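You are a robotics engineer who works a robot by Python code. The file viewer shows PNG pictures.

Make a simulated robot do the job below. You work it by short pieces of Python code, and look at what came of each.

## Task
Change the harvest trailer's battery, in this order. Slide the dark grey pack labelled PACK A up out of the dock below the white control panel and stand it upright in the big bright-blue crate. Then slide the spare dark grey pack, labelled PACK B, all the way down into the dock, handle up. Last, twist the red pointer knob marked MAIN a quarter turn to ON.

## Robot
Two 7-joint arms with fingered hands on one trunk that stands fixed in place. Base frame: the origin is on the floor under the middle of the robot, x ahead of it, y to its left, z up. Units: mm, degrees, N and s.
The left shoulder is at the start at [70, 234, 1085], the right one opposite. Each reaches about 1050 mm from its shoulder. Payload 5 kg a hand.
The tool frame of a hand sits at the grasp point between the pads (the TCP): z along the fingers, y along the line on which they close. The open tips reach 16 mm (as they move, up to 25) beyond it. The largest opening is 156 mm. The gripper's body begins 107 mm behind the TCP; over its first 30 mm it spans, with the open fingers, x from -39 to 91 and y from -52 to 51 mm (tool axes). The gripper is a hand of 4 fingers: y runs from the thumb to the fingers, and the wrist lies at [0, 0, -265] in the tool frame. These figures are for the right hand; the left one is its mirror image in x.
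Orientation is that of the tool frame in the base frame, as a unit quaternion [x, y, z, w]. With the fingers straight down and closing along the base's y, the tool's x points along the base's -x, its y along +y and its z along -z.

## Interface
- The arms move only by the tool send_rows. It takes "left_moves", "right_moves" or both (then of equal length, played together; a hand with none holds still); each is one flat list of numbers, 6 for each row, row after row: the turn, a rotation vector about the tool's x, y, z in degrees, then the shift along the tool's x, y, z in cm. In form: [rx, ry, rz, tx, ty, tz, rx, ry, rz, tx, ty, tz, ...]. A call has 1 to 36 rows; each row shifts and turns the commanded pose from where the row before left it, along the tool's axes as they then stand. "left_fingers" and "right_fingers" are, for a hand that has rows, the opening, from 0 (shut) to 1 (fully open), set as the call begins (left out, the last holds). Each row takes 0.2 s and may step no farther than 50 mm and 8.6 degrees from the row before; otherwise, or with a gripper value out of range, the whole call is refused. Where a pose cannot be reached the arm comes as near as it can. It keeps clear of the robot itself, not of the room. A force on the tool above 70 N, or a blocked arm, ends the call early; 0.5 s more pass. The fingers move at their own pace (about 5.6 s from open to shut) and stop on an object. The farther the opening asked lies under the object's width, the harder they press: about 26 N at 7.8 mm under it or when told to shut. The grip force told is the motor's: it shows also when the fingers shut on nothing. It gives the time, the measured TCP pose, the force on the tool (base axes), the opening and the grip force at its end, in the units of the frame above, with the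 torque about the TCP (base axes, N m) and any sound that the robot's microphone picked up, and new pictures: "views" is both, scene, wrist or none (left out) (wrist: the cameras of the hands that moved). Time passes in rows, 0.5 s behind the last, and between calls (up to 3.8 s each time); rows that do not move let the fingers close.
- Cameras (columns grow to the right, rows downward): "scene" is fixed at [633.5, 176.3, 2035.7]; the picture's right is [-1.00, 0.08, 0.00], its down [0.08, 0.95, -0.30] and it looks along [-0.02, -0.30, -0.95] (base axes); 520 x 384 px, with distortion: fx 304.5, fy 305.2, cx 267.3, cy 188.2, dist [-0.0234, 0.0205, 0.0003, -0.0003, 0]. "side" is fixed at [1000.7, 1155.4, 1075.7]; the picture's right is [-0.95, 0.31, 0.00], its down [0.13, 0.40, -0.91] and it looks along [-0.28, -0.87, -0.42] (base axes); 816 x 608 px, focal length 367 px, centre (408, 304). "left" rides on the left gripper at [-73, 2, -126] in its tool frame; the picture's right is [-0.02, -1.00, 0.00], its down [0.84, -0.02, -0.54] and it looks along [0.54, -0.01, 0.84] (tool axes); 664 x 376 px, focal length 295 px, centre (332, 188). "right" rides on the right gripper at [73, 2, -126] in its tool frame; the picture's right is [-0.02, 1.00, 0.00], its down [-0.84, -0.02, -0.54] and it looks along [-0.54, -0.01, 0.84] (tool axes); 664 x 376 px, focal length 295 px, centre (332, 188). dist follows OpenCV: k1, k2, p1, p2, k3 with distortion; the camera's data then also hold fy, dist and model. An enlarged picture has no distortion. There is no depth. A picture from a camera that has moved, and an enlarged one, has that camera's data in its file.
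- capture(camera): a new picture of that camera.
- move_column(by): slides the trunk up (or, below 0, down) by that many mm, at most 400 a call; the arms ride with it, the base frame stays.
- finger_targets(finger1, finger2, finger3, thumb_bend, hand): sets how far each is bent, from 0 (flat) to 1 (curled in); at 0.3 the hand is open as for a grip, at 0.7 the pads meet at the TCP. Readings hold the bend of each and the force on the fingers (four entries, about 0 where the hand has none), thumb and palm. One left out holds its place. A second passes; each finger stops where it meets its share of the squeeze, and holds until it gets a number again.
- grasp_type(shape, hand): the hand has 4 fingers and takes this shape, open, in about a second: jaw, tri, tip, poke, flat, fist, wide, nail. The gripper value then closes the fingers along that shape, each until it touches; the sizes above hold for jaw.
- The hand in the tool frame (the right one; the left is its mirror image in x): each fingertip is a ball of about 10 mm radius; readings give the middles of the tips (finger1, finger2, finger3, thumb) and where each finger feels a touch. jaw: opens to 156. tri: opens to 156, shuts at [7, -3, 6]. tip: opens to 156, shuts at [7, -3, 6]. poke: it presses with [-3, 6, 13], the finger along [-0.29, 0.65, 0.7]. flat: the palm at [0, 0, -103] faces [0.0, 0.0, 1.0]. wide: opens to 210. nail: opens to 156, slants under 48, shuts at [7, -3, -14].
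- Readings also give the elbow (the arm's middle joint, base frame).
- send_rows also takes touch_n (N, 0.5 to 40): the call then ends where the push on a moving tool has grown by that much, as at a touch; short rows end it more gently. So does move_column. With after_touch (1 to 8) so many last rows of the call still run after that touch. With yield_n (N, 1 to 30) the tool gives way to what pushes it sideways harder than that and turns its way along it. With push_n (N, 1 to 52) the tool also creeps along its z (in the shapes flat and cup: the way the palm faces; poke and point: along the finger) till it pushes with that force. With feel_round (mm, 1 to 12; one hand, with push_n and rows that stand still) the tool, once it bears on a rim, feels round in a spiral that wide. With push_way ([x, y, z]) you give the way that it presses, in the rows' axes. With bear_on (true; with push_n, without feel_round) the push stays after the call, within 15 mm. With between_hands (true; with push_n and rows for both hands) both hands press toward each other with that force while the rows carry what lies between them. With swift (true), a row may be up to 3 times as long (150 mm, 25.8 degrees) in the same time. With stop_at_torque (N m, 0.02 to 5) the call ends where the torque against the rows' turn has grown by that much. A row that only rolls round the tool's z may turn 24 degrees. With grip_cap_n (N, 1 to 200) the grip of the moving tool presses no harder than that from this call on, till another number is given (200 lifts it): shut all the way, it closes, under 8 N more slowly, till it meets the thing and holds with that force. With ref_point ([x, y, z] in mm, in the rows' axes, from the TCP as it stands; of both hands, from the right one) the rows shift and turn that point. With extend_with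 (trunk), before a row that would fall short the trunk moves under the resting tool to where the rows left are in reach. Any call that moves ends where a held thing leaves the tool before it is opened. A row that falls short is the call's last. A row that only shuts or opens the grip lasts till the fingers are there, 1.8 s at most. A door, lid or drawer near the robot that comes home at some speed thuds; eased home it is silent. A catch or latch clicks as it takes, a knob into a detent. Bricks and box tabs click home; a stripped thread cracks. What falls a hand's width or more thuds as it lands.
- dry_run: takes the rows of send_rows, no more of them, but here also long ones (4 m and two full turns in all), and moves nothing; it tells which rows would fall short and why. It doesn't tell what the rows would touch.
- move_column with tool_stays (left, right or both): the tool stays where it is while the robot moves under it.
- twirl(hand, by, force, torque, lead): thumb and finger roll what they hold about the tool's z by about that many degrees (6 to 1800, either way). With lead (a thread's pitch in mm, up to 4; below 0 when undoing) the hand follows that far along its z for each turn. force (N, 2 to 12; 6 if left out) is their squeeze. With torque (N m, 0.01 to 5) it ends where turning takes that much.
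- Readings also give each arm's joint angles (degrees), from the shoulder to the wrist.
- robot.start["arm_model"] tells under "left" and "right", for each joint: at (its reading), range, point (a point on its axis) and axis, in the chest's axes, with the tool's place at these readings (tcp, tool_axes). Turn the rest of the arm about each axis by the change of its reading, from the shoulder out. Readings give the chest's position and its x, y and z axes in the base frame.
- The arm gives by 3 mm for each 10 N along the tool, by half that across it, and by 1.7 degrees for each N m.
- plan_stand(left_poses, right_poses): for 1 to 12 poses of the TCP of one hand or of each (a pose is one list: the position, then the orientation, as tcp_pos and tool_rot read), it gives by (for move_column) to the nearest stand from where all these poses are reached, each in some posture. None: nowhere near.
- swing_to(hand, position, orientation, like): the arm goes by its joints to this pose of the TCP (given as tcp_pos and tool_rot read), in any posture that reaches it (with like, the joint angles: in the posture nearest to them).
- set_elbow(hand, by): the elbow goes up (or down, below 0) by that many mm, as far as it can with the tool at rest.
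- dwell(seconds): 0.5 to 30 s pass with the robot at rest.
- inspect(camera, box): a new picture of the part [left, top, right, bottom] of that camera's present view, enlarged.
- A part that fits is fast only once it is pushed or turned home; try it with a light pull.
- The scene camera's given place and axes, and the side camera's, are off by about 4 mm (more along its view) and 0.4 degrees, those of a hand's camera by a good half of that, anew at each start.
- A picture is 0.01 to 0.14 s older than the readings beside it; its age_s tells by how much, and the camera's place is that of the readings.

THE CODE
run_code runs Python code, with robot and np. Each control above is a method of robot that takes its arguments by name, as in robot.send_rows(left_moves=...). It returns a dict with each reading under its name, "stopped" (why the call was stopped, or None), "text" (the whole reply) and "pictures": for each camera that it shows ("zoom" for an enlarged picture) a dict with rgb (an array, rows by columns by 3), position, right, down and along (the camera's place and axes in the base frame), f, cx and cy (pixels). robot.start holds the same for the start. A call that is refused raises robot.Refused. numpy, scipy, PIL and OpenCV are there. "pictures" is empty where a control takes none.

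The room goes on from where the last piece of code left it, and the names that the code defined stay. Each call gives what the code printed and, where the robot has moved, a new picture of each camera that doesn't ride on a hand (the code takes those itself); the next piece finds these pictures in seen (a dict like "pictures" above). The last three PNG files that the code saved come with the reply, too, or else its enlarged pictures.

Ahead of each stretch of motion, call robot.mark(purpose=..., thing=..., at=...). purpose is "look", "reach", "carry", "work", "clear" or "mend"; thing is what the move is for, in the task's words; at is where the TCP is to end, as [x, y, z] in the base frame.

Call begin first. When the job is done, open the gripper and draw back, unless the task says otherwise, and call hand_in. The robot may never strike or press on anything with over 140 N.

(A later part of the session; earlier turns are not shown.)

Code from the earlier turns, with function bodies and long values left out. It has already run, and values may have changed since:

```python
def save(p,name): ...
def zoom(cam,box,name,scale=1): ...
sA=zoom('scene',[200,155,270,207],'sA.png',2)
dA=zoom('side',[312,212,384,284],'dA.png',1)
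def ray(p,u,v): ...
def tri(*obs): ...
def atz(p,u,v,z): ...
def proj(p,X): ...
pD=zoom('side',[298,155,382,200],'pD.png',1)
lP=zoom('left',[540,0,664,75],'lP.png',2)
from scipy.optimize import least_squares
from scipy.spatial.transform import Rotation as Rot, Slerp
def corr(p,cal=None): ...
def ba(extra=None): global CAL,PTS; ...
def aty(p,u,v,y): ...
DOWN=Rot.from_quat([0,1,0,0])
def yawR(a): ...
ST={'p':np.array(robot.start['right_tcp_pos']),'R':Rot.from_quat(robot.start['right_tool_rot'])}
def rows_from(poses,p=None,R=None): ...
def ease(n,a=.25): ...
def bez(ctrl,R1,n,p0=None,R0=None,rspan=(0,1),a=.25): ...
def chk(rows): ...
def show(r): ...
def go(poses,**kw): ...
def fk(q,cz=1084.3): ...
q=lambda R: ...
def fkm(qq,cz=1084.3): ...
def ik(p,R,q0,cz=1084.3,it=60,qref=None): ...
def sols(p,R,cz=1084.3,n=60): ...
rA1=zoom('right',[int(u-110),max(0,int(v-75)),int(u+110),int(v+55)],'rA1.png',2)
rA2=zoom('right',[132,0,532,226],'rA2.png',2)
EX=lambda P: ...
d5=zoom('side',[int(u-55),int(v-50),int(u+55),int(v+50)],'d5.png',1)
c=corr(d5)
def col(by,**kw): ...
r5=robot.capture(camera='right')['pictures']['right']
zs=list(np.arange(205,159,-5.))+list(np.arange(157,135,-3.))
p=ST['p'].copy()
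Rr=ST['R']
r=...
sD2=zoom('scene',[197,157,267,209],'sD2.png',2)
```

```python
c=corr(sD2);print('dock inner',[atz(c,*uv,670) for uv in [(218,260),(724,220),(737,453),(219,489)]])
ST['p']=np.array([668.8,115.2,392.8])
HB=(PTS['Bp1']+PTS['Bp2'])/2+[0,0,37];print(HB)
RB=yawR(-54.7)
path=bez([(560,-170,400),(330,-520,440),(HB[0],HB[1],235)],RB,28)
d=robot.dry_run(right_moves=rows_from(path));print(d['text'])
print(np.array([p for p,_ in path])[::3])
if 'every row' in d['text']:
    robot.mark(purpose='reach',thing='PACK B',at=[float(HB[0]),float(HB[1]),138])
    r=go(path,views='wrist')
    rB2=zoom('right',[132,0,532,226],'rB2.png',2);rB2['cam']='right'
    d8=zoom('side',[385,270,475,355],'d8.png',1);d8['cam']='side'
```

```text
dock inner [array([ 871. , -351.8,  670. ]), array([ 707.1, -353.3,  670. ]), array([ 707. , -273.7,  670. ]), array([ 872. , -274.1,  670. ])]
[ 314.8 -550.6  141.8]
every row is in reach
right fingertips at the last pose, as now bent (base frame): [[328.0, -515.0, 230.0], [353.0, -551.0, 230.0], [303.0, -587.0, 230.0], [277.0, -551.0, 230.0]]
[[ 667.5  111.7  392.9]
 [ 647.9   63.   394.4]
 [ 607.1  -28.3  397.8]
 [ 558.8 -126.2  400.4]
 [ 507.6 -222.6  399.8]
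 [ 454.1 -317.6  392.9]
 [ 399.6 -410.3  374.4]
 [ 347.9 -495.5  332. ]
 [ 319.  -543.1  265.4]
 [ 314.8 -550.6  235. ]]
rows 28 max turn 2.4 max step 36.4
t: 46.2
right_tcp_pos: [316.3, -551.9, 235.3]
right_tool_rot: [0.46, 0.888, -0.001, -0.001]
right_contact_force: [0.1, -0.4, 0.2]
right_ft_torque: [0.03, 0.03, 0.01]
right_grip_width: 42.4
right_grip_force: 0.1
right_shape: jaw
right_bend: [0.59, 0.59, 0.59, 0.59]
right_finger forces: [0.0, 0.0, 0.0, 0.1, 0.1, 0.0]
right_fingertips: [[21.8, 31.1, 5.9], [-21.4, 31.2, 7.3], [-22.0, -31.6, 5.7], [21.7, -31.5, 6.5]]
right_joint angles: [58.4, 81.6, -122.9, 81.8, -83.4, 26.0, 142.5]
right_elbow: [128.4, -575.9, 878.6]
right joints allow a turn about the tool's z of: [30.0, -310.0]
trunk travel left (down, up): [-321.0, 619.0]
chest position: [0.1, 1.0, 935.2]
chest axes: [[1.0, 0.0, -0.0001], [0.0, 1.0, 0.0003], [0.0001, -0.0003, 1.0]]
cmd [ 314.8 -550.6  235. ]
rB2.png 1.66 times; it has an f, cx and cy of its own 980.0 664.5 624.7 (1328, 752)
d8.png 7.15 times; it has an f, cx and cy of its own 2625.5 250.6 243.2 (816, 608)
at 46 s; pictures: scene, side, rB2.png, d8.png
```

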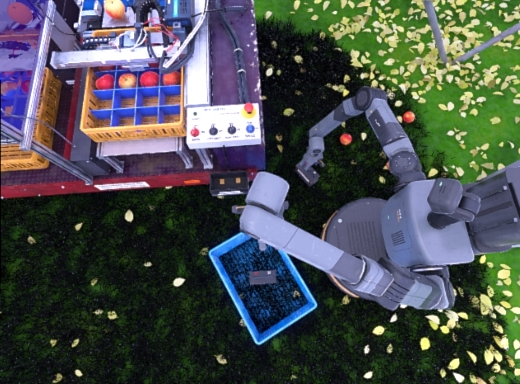

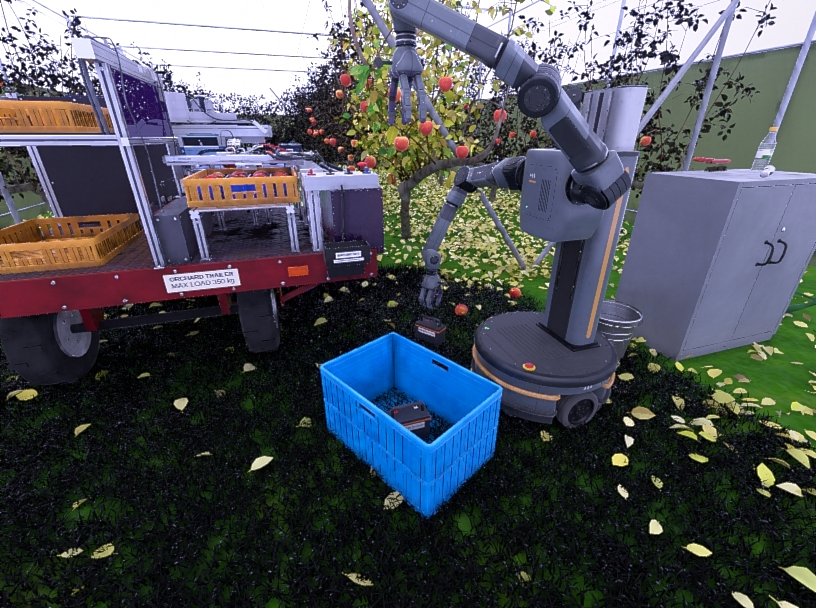

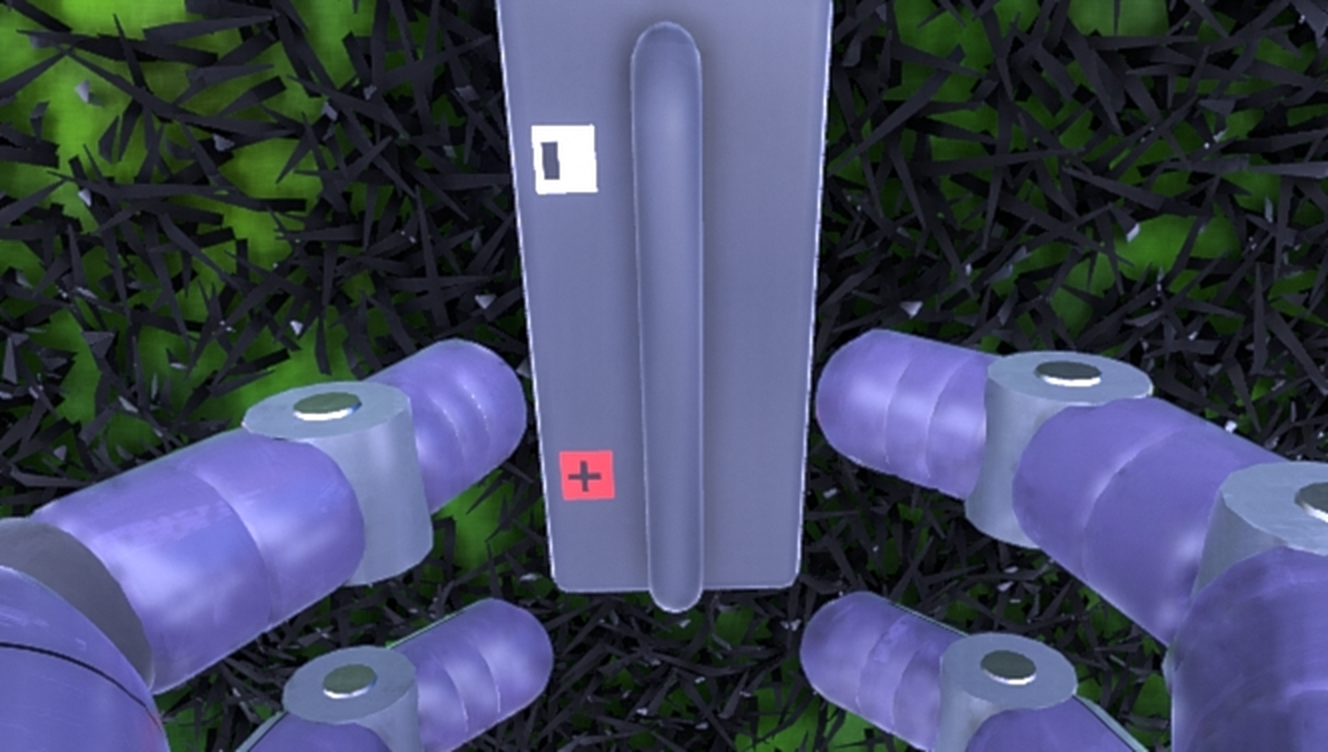

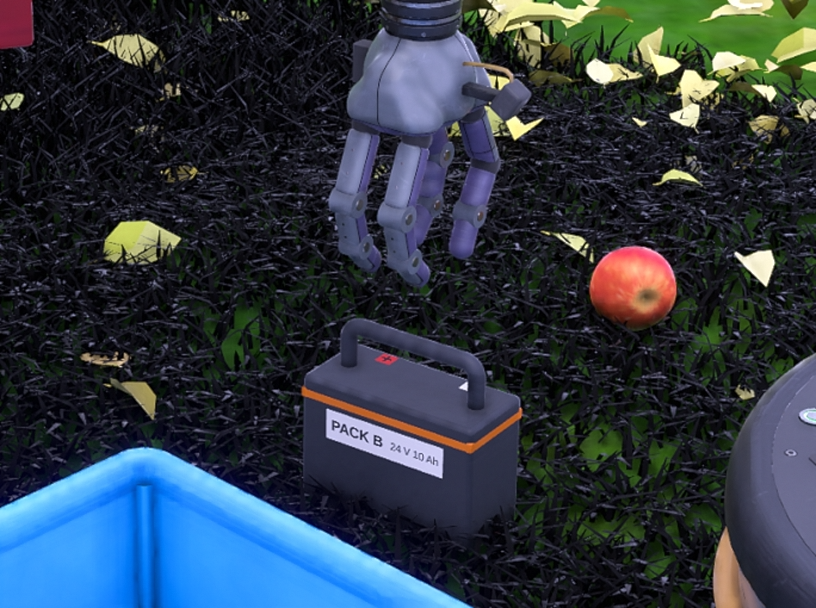

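```python
c=corr(rA2);a=atz(c,575.5,497,722.8);b=atz(c,548.5,176.5,722.8);print('A',a,b,np.linalg.norm(a-b),np.degrees(np.arctan2(*(a-b)[[1,0]])))
c=corr(rB2)
for z in (105,108,111,114):
    a=atz(c,586.5,475,z);b=atz(c,564,159,z);d=(a-b)/np.linalg.norm(a-b);n=np.array([-d[1],d[0],0])
    print(z,a,b,np.linalg.norm(a-b).round(2),np.degrees(np.arctan2(d[1],d[0])).round(2),'centre',(a+b)/2+24.9*n,'bar',atz(c,669,200,z+35.5),atz(c,674.5,520,z+35.5))
```

```text
A [ 830.4 -340.6  722.8] [ 750.  -340.6  722.8] 80.386717327616 -0.025459855087195775
105 [ 320.9 -598.6  105. ] [ 273.7 -531.5  105. ] 82.08 -54.86 centre [ 317.6 -550.7  105. ] bar [ 296.2 -520.2  140.5] [ 339.4 -581.8  140.5]
108 [ 320.4 -597.3  108. ] [ 273.7 -531.   108. ] 81.12 -54.86 centre [ 317.4 -549.8  108. ] bar [ 295.9 -519.8  143.5] [ 338.5 -580.5  143.5]
111 [ 319.8 -596.1  111. ] [ 273.7 -530.5  111. ] 80.16 -54.86 centre [ 317.1 -549.   111. ] bar [ 295.6 -519.4  146.5] [ 337.7 -579.3  146.5]
114 [ 319.3 -594.8  114. ] [ 273.7 -530.   114. ] 79.21 -54.86 centre [ 316.8 -548.1  114. ] bar [ 295.3 -519.   149.5] [ 336.8 -578.   149.5]
at 46 s; pictures: none, as the robot has not moved
```

```python
RB=yawR(-54.85)
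robot.mark(purpose='reach',thing='PACK B',at=[317,-549,140])
r=go(bez([(316.4,-548.5,140)],RB,8),right_fingers=0.2)
if not r['stopped']:
    r=go([(ST['p'],ST['R'])]*2,right_fingers=0.0)
    rB3=zoom('right',[132,0,532,226],'rB3.png',2);rB3['cam']='right'
    d9=zoom('side',[385,270,475,355],'d9.png',1)
```

```text
rows 8 max turn 0.0 max step 14.7
t: 48.2
right_tcp_pos: [315.8, -549.8, 140.6]
right_tool_rot: [0.46, 0.888, -0.001, -0.001]
right_contact_force: [0.3, -0.3, 1.1]
right_ft_torque: [-0.04, -0.01, -0.01]
right_grip_width: 31.4
right_grip_force: 0.1
right_shape: jaw
right_bend: [0.62, 0.62, 0.62, 0.62]
right_finger forces: [0.0, 0.1, 0.1, 0.0, 0.0, 0.1]
right_fingertips: [[21.3, 24.9, 6.0], [-22.4, 24.8, 5.9], [-22.4, -25.2, 6.1], [21.0, -24.8, 6.2]]
right_joint angles: [42.6, 66.7, -118.6, 64.2, -63.5, 17.8, 128.4]
right_elbow: [169.5, -544.0, 801.8]
right joints allow a turn about the tool's z of: [60.0, -300.0]
trunk travel left (down, up): [-321.0, 619.0]
chest position: [0.2, 1.0, 935.2]
chest axes: [[1.0, 0.0, -0.0002], [0.0, 1.0, 0.0003], [0.0002, -0.0003, 1.0]]
cmd [ 316.4 -548.5  140. ]
rows 2 max turn 0.0 max step 0.0
t: 50.1
right_tcp_pos: [315.6, -550.1, 140.4]
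right_tool_rot: [0.46, 0.888, -0.002, -0.001]
right_contact_force: [-1.4, -0.7, -0.7]
right_mean force: [-0.43, -0.28, -0.23]
right_ft_torque: [-0.04, -0.06, 0.05]
right_grip_width: 1.5
right_grip_force: 26.3
right_shape: jaw
right_bend: [0.72, 0.71, 0.71, 0.69]
right_finger forces: [0.1, 0.1, 0.0, 0.0, 0.0, 0.1]
right_fingertips: [[21.7, 5.6, 3.6], [-22.1, 6.8, 4.4], [-21.7, -6.9, 5.3], [22.5, -8.9, 5.0]]
right_joint angles: [42.6, 66.8, -118.6, 64.2, -63.6, 17.7, 128.5]
right_elbow: [169.5, -544.0, 801.8]
right joints allow a turn about the tool's z of: [60.0, -300.0]
trunk travel left (down, up): [-321.0, 619.0]
chest position: [0.2, 0.9, 935.2]
chest axes: [[1.0, 0.0, -0.0002], [0.0, 1.0, 0.0004], [0.0002, -0.0004, 1.0]]
cmd [ 316.4 -548.5  140. ]
rB3.png 1.66 times; it has an f, cx and cy of its own 980.0 664.5 624.7 (1328, 752)
d9.png 7.15 times; it has an f, cx and cy of its own 2625.5 250.6 243.2 (816, 608)
at 50 s; pictures: scene, side, rB3.png, d9.png
```

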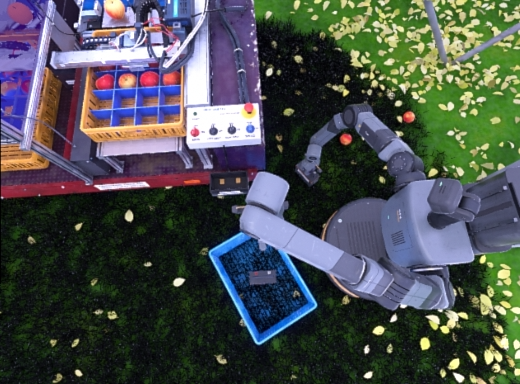

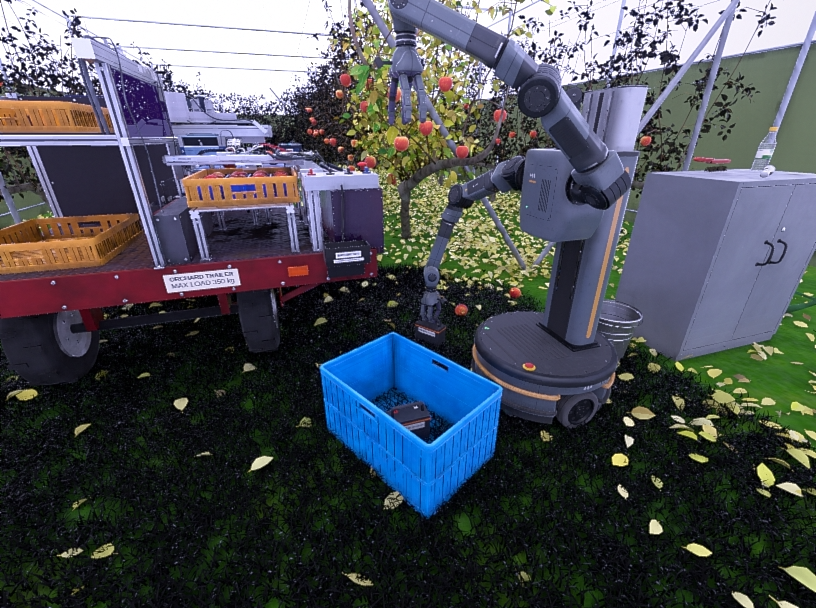

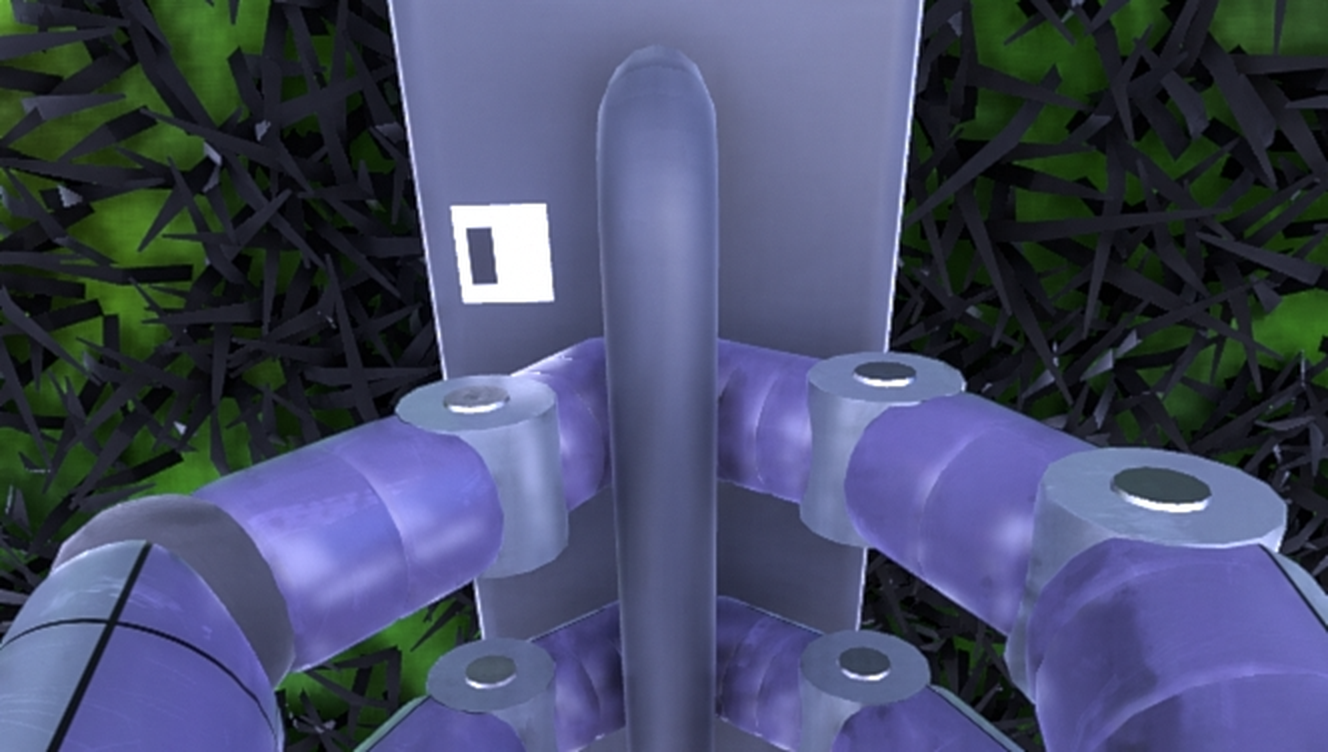

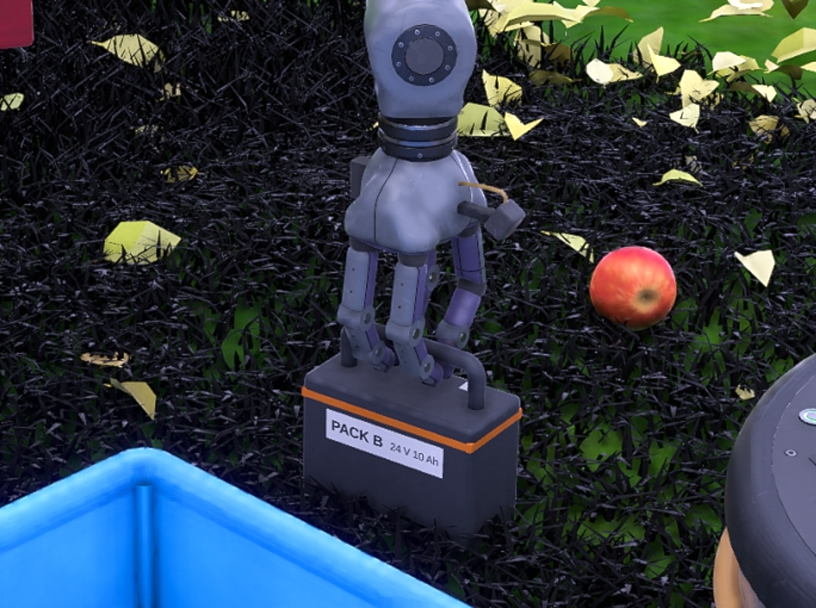

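```python
robot.mark(purpose='carry',thing='PACK B',at=[790,-316,830])
r=col(200)
rB4=zoom('right',[132,0,532,226],'rB4.png',2);rB4['cam']='right'
print('cab corner',tri((corr(lP),170,650),(corr(pD),816,408)),tri((corr(lP),170,650),(corr(rA1),347,122)))
path=bez([(440,-400,520),(500,-270,800),(540,-265,930),(770,-290,890),(789.5,-315,832)],DOWN,36,rspan=(0,.7),a=.2)
boxes={'cab':([605,-1500,500],[830,-395,885]),'panel':([620,-560,880],[930,-390,960]),'dock':([698,-365,510],[882,-266,671]),'beam':([640,-1500,510],[2000,-362,640])}
def clear(p,R):
    g=np.array([[x,y,z] for x in np.linspace(-79,79,7) for y in(-37,0,37) for z in np.linspace(30,143,5)]+[[x,y,z] for x in(-55,0,45) for y in(-62,62) for z in np.linspace(-300,-40,8)])
    X=R.apply(g)+p
    return {k:int(np.linalg.norm(np.maximum(0,np.maximum(np.array(a)-X,X-np.array(b))),axis=1).min()) for k,(a,b) in boxes.items()}
for p,R in path[::2]+path[-1:]: print(p,clear(p,R))
chk(rows_from(path));print(robot.dry_run(right_moves=rows_from(path))['text'])
```

```text
t: 53.1
right_tcp_pos: [317.3, -548.9, 338.7]
right_tool_rot: [0.46, 0.888, -0.001, -0.002]
right_contact_force: [-0.4, 0.7, -19.1]
right_ft_torque: [0.0, -0.03, -0.02]
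right_grip_width: 0.4
right_grip_force: 25.9
right_shape: jaw
right_bend: [0.72, 0.72, 0.71, 0.72]
right_finger forces: [0.0, 0.0, 0.1, 0.0, 0.0, 0.0]
right_fingertips: [[22.8, 4.5, 3.8], [-23.0, 3.4, 5.9], [-21.5, -5.0, 6.6], [21.4, -4.9, 5.8]]
right_joint angles: [42.5, 66.6, -118.5, 64.2, -64.2, 17.7, 129.2]
right_elbow: [170.0, -542.6, 1003.7]
trunk travel left (down, up): [-521.0, 419.0]
chest position: [2.1, -1.7, 1135.9]
chest axes: [[1.0, 0.0, -0.0013], [0.0, 1.0, 0.0022], [0.0013, -0.0022, 1.0]]
rB4.png 1.66 times; it has an f, cx and cy of its own 980.0 664.5 624.7 (1328, 752)
cab corner (array([ 611.4, -389.2,  873.7]), array([1.5, 1.5])) (array([ 608.8, -388.4,  871.8]), array([1.6, 1.6]))
[ 317.7 -546.9  341.9] {'cab': 204, 'panel': 324, 'dock': 353, 'beam': 239}
[ 327.4 -535.1  356.6] {'cab': 195, 'panel': 306, 'dock': 339, 'beam': 230}
[ 345.2 -512.7  386.1] {'cab': 177, 'panel': 272, 'dock': 311, 'beam': 212}
[ 366.7 -484.6  426.3] {'cab': 155, 'panel': 229, 'dock': 276, 'beam': 190}
[ 387.8 -456.3  470.2] {'cab': 134, 'panel': 185, 'dock': 242, 'beam': 169}
[ 407.9 -429.3  515.3] {'cab': 112, 'panel': 146, 'dock': 214, 'beam': 148}
[ 427.4 -403.7  561.5] {'cab': 90, 'panel': 116, 'dock': 188, 'beam': 125}
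[ 447.  -379.6  608.5] {'cab': 74, 'panel': 110, 'dock': 164, 'beam': 105}
[ 467.4 -357.1  655.9] {'cab': 63, 'panel': 114, 'dock': 144, 'beam': 89}
[ 489.7 -336.5  703.3] {'cab': 43, 'panel': 84, 'dock': 124, 'beam': 73}
[ 515.2 -318.2  749.9] {'cab': 37, 'panel': 53, 'dock': 101, 'beam': 47}
[ 546.1 -303.   794.4] {'cab': 29, 'panel': 31, 'dock': 72, 'beam': 28}
[ 584.8 -292.1  833.6] {'cab': 40, 'panel': 35, 'dock': 39, 'beam': 60}
[ 633.1 -287.4  861.8] {'cab': 48, 'panel': 40, 'dock': 47, 'beam': 87}
[ 687.9 -289.7  873. ] {'cab': 51, 'panel': 38, 'dock': 59, 'beam': 96}
[ 740.2 -297.5  866.6] {'cab': 41, 'panel': 30, 'dock': 52, 'beam': 87}
[ 775.8 -307.1  849.3] {'cab': 26, 'panel': 20, 'dock': 35, 'beam': 68}
[ 788.6 -314.   834.4] {'cab': 19, 'panel': 14, 'dock': 20, 'beam': 52}
[ 789.5 -315.   832. ] {'cab': 18, 'panel': 13, 'dock': 18, 'beam': 50}
rows 36 max turn 3.9 max step 28.1
every row is in reach
right fingertips at the last pose, as now bent (base frame): [[769.0, -311.0, 827.0], [813.0, -311.0, 826.0], [813.0, -320.0, 825.0], [769.0, -320.0, 826.0]]
at 53 s; pictures: scene, side, rB4.png
```

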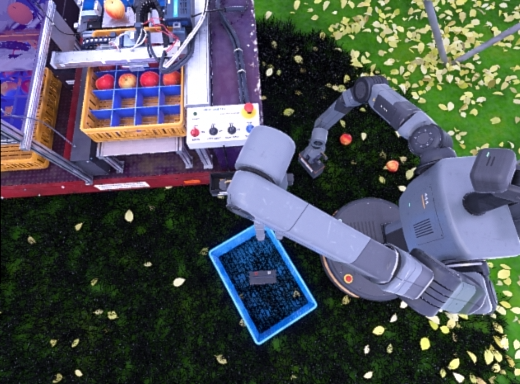

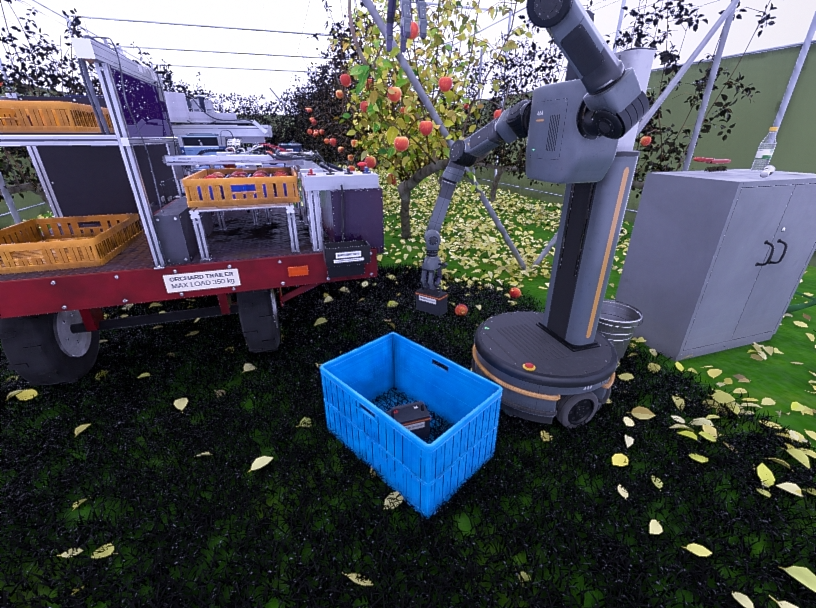

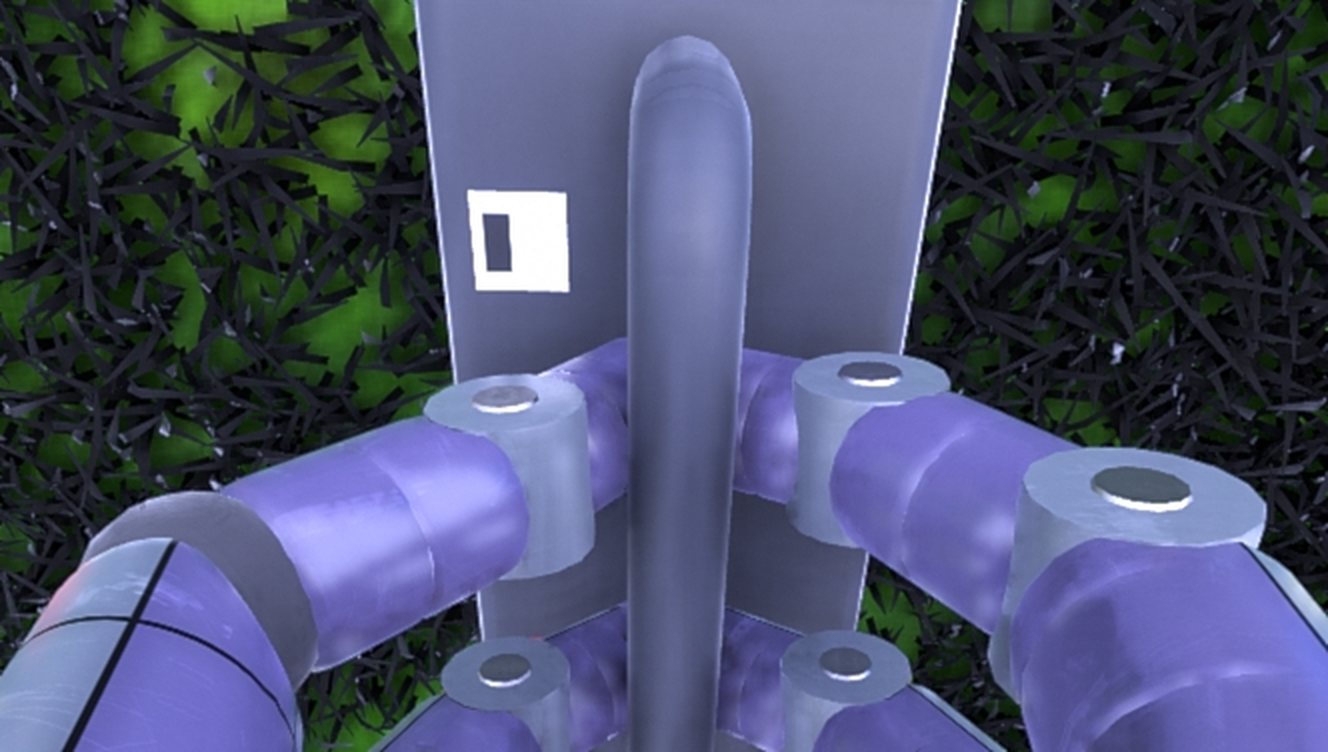

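```python
path=bez([(430,-380,520),(480,-230,800),(530,-235,940),(770,-275,890),(789.5,-314,833)],DOWN,36,rspan=(0,.65),a=.2)
for p,R in path[14::2]+path[-1:]: print(p,clear(p,R))
d=robot.dry_run(right_moves=rows_from(path));print(d['text'])
if 'every row' in d['text']:
    r=go(path,views='wrist');R8=r['pictures']['right'];R8['cam']='right'
    rB5=zoom('right',[82,0,582,283],'rB5.png',2);rB5['cam']='right'
    dB5=zoom('side',[305,195,390,275],'dB5.png',1);dB5['cam']='side'
    sB5=zoom('scene',[190,150,260,202],'sB5.png',2);sB5['cam']='scene'
```

```text
[ 437.3 -356.3  611.5] {'cab': 93, 'panel': 134, 'dock': 174, 'beam': 117}
[ 457.3 -331.2  660. ] {'cab': 77, 'panel': 120, 'dock': 156, 'beam': 106}
[ 479.6 -308.6  708.6] {'cab': 65, 'panel': 91, 'dock': 136, 'beam': 85}
[ 506.  -289.2  756.6] {'cab': 62, 'panel': 70, 'dock': 113, 'beam': 65}
[ 538.8 -274.2  802. ] {'cab': 59, 'panel': 59, 'dock': 80, 'beam': 58}
[ 580.7 -265.5  841.1] {'cab': 67, 'panel': 62, 'dock': 46, 'beam': 83}
[ 632.2 -265.2  867.4] {'cab': 71, 'panel': 62, 'dock': 53, 'beam': 103}
[ 688.8 -273.2  875.9] {'cab': 67, 'panel': 54, 'dock': 61, 'beam': 106}
[ 741.4 -287.2  867.4] {'cab': 51, 'panel': 40, 'dock': 53, 'beam': 92}
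[ 776.4 -302.2  849.6] {'cab': 31, 'panel': 25, 'dock': 35, 'beam': 70}
[ 788.6 -312.5  835.2] {'cab': 20, 'panel': 15, 'dock': 21, 'beam': 53}
[ 789.5 -314.   833. ] {'cab': 19, 'panel': 14, 'dock': 19, 'beam': 51}
every row is in reach
right fingertips at the last pose, as now bent (base frame): [[769.0, -310.0, 828.0], [813.0, -310.0, 827.0], [813.0, -319.0, 826.0], [769.0, -319.0, 827.0]]
rows 36 max turn 4.2 max step 29.1
t: 61.5
right_tcp_pos: [791.5, -315.2, 833.4]
right_tool_rot: [0.002, 1.0, 0.002, -0.003]
right_contact_force: [-0.1, -0.3, -20.6]
right_ft_torque: [0.04, -0.14, -0.02]
right_grip_width: 0.4
right_grip_force: 26.1
right_shape: jaw
right_bend: [0.72, 0.72, 0.71, 0.72]
right_finger forces: [0.0, 0.1, 0.0, 0.0, 0.0, 0.1]
right_fingertips: [[21.6, 3.8, 5.1], [-23.0, 3.4, 5.9], [-22.7, -6.4, 5.8], [21.4, -4.9, 5.8]]
right_joint angles: [90.0, 34.7, -96.8, 42.7, -84.8, 85.5, 98.0]
right_elbow: [378.0, -406.7, 1130.3]
right joints allow a turn about the tool's z of: [70.0, -270.0]
trunk travel left (down, up): [-521.0, 419.0]
chest position: [1.5, -0.7, 1135.8]
chest axes: [[1.0, 0.0, -0.0022], [0.0, 1.0, 0.001], [0.0022, -0.001, 1.0]]
cmd [ 789.5 -314.   833. ]
rB5.png 1.33 times; it has an f, cx and cy of its own 784.0 664.5 499.9 (1328, 752)
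dB5.png 7.60 times; it has an f, cx and cy of its own 2789.6 867.8 828.4 (816, 608)
sB5.png 7.41 times; it has an f, cx and cy of its own 4514.8 1148.3 566.5 (1040, 770)
at 62 s; pictures: scene, side, rB5.png, dB5.png, sB5.png
```

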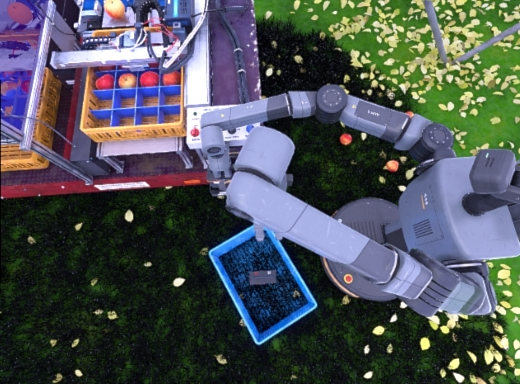

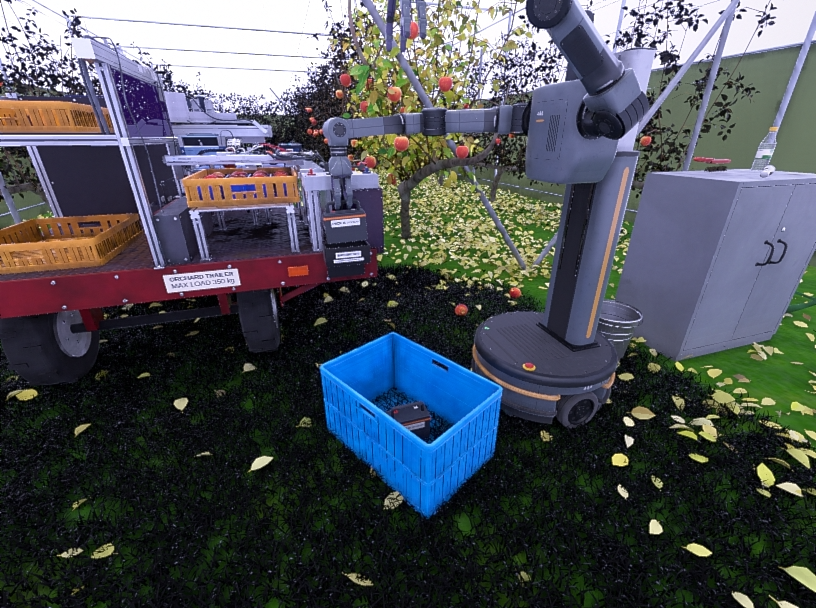

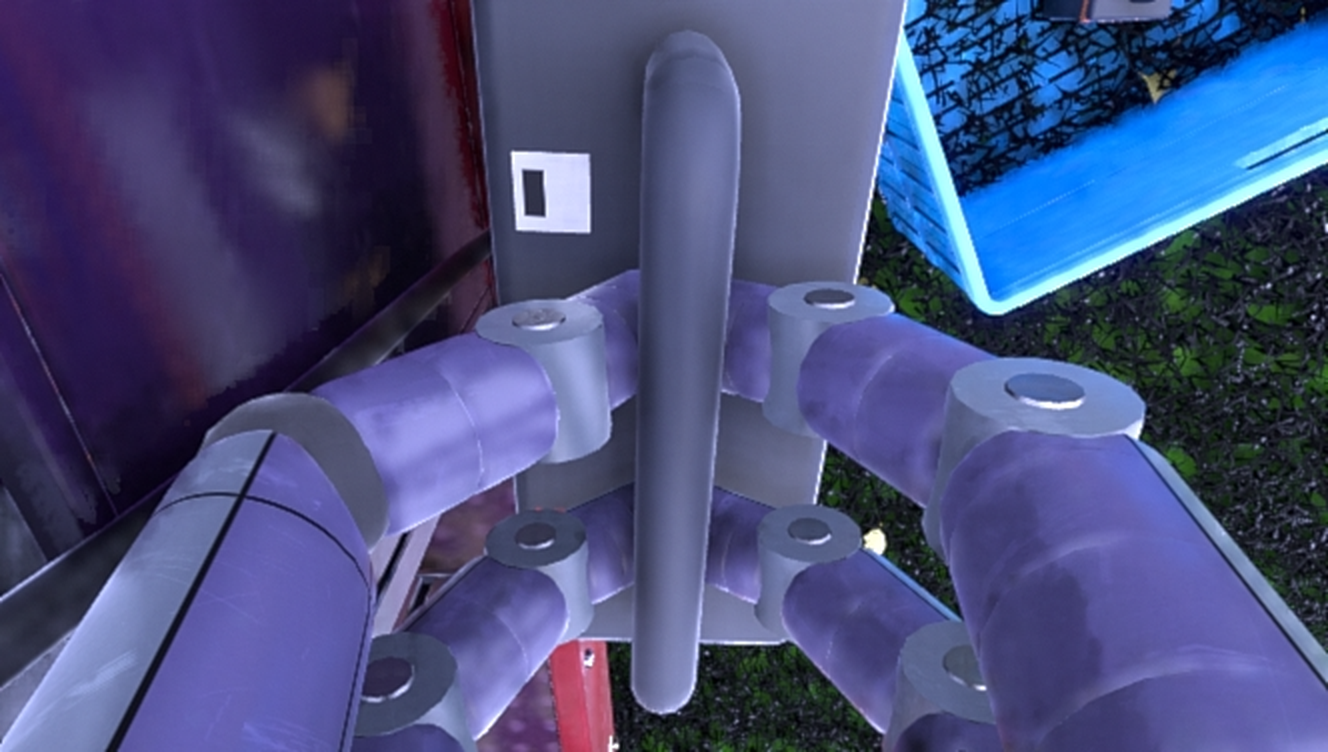

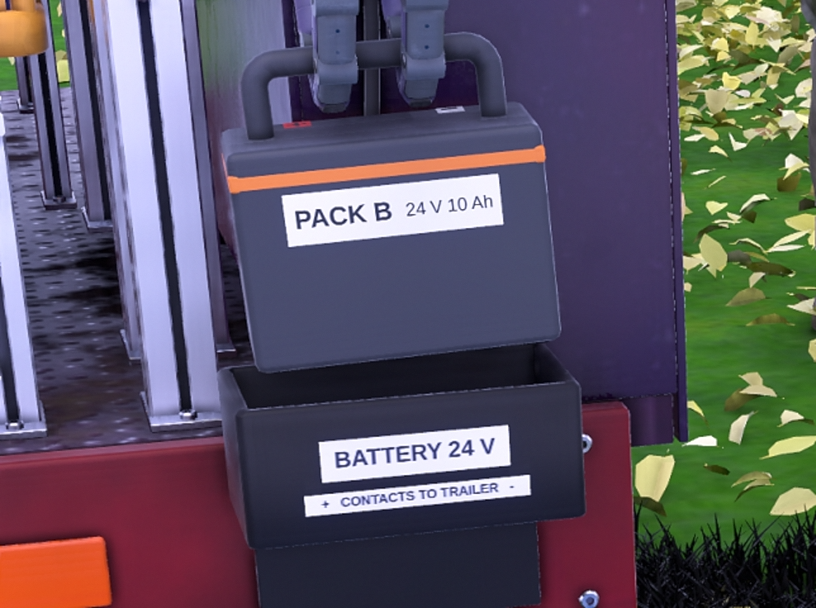

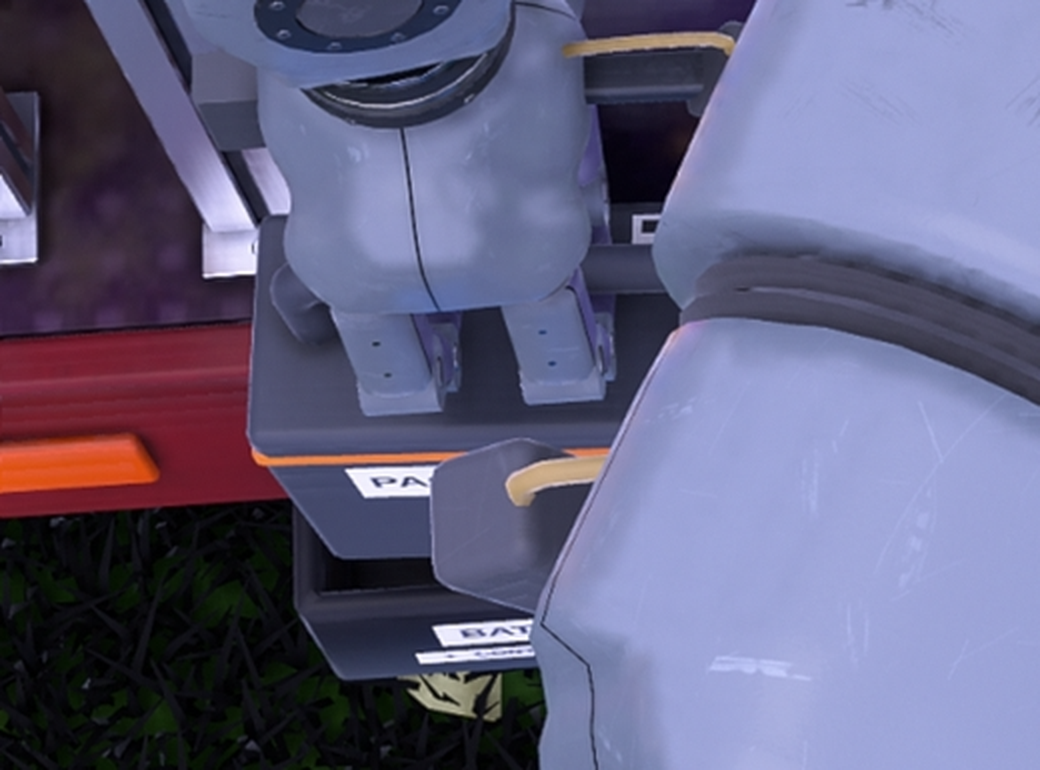

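```python
O=np.array([790.2,-315.7,722.8])
cA=corr(dA);cR=corr(rA2);cSA=corr(sA)
yl=PTS['Atl'][1]
M={'tl':PTS['Atl'],'bl':PTS['Abl'],'tr':aty(cA,515,222,yl),'br':aty(cA,518,275,yl),'or':PTS['Aor'],'orR':aty(cA,563,201,PTS['Aor'][1]),
 '+':PTS['A+'],'-':PTS['A-'],'p1':PTS['Apost'],'p2':aty(cA,507,153,PTS['Apost'][1]),
 'm1':atz(cR,514,143,722.8),'m2':atz(cR,579,141,722.8),'m3':atz(cR,582,210,722.8),'m4':atz(cR,520,212,722.8)}
M={k:v-O for k,v in M.items()};print(M)
def fitpack(obs,lines=(),x0=(0,0,80,0,0,0)):
    cs={id(p):corr(p) for p,*_ in list(obs)+list(lines)}
    def res(x):
        R=Rot.from_rotvec(x[3:],degrees=True);r=[]
        for p,k,u,v in obs: r+=list((proj(cs[id(p)],O+x[:3]+R.apply(M[k]))-[u,v])/(3 if p['cam']=='right' else 1))
        for p,a,b,u,v in lines:
            A=proj(cs[id(p)],O+x[:3]+R.apply(a));B=proj(cs[id(p)],O+x[:3]+R.apply(b));d=(B-A)/np.linalg.norm(B-A)
            r.append((d[0]*(v-A[1])-d[1]*(u-A[0]))/2)
        return np.array(r)
    s=least_squares(res,np.array(x0,float));print('res',s.fun);print('pose',np.round(s.x,2).tolist());return s.x
obs=[(dB5,'tl',282,195),(dB5,'bl',288,247),(dB5,'tr',498,174),(dB5,'br',503,224),(dB5,'or',233,185),(dB5,'orR',542,153),(dB5,'+',297,124),(dB5,'-',450,109.5),(dB5,'p1',260,135),(dB5,'p2',493,113),
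(sB5,'tl',344,468),(sB5,'bl',362,498),(sB5,'or',258,460),
(rB5,'m1',511,151),(rB5,'m2',590,154),(rB5,'m3',591,234),(rB5,'m4',514,231)]
bar=([-50,-.3,35.5],[50,-.3,35.5])
x=fitpack(obs,[(rB5,*bar,688,180),(rB5,*bar,669,600)])
Rp=Rot.from_rotvec(x[3:],degrees=True)
print('bottom centre',O+x[:3]+Rp.apply([0,0,-111]))
print('corner tri',tri((corr(dB5),259,372),(corr(sB5),334,556)),O+x[:3]+Rp.apply([77,36,-110]))
```

```text
{'tl': array([ 55. ,  37.5, -23. ]), 'bl': array([ 55.6,  37.8, -49.6]), 'tr': array([-54.8,  37.5, -23.6]), 'br': array([-54.7,  37.5, -49.4]), 'or': array([ 79. ,  36.8, -15.4]), 'orR': array([-78.5,  36.8, -15.6]), '+': array([ 40.1, -25. ,   0.1]), '-': array([-40. , -25.1,  -0.1]), 'p1': array([60.3,  0.6,  0.4]), 'p2': array([-59.7,   0.6,   0.7]), 'm1': array([-47.3, -31.9,   0. ]), 'm2': array([-47.3, -17.4,   0. ]), 'm3': array([-32.9, -17.8,   0. ]), 'm4': array([-32.8, -32.2,   0. ])}
res [ 0.7 -0.3  0.8  0.4  0.9 -0.   1.1  0.1 -0.7 -0.6  1.   0.4 -0.2  0.
 -0.2  0.2  0.9  1.1  0.5 -0.2 -0.2 -0.6 -0.6  0.  -0.3 -0.5  0.   0.8
  0.2  0.7 -0.2  0.5  0.7  0.8 -0.1  0.3]
pose [0.26, 3.51, 79.88, 0.63, 2.61, -3.19]
bottom centre [ 785.4 -310.8  691.8]
corner tri (array([ 865.8, -280.7,  686.7]), array([0.4, 0.4])) [ 864.3 -279.2  689.6]
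at 62 s; pictures: none, as the robot has not moved
```

```python
pm=np.array(r['right_tcp_pos']);Rm=Rot.from_quat(r['right_tool_rot'])
D=Rot.from_rotvec([0,-2.5,3.15],degrees=True)
top=O+x[:3];tgt_top=np.array([790.0,-316.0,790.5])
pn=tgt_top+D.apply(pm-top);print('wanted measured',pn)
Rn=D*ST['R']
pc=pn-0.6*(pm-ST['p']);print(pc)
r=go(bez([pc],Rn,6),views='wrist')
rB6=zoom('right',[82,0,582,283],'rB6.png',2);rB6['cam']='right'
dB6=zoom('side',[305,195,390,275],'dB6.png',1);dB6['cam']='side'
sB6=zoom('scene',[190,150,260,202],'sB6.png',2);sB6['cam']='scene'
```

```text
wanted measured [ 789.9 -319.   821.2]
[ 788.7 -318.3  821. ]
rows 6 max turn 0.8 max step 2.6
t: 63.2
right_tcp_pos: [789.9, -317.7, 820.8]
right_tool_rot: [-0.028, 0.999, 0.0, 0.019]
right_contact_force: [1.1, 0.5, -26.2]
right_ft_torque: [-0.07, 0.33, -0.03]
right_grip_width: 0.4
right_grip_force: 25.8
right_shape: jaw
right_bend: [0.72, 0.72, 0.72, 0.72]
right_finger forces: [0.0, 15.0, 16.2, 0.0, 0.0, 0.1]
right_fingertips: [[21.6, 3.8, 5.1], [-23.0, 3.4, 5.9], [-21.4, -4.5, 5.1], [21.4, -4.9, 5.8]]
right_touch: [-, [-22.2, 3.2, -4.0], [-23.4, -4.9, -3.7], -]
right_joint angles: [89.2, 37.7, -96.8, 47.5, -85.8, 81.9, 96.3]
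right_elbow: [367.0, -422.1, 1123.7]
right joints allow a turn about the tool's z of: [70.0, -260.0]
trunk travel left (down, up): [-521.0, 419.0]
chest position: [1.8, -0.8, 1135.8]
chest axes: [[1.0, 0.0, -0.0025], [0.0, 1.0, 0.001], [0.0025, -0.001, 1.0]]
cmd [ 788.7 -318.3  821. ]
rB6.png 1.33 times; it has an f, cx and cy of its own 784.0 664.5 499.9 (1328, 752)
dB6.png 7.60 times; it has an f, cx and cy of its own 2789.6 867.8 828.4 (816, 608)
sB6.png 7.41 times; it has an f, cx and cy of its own 4514.8 1148.3 566.5 (1040, 770)
at 63 s; pictures: scene, side, rB6.png, dB6.png, sB6.png
```

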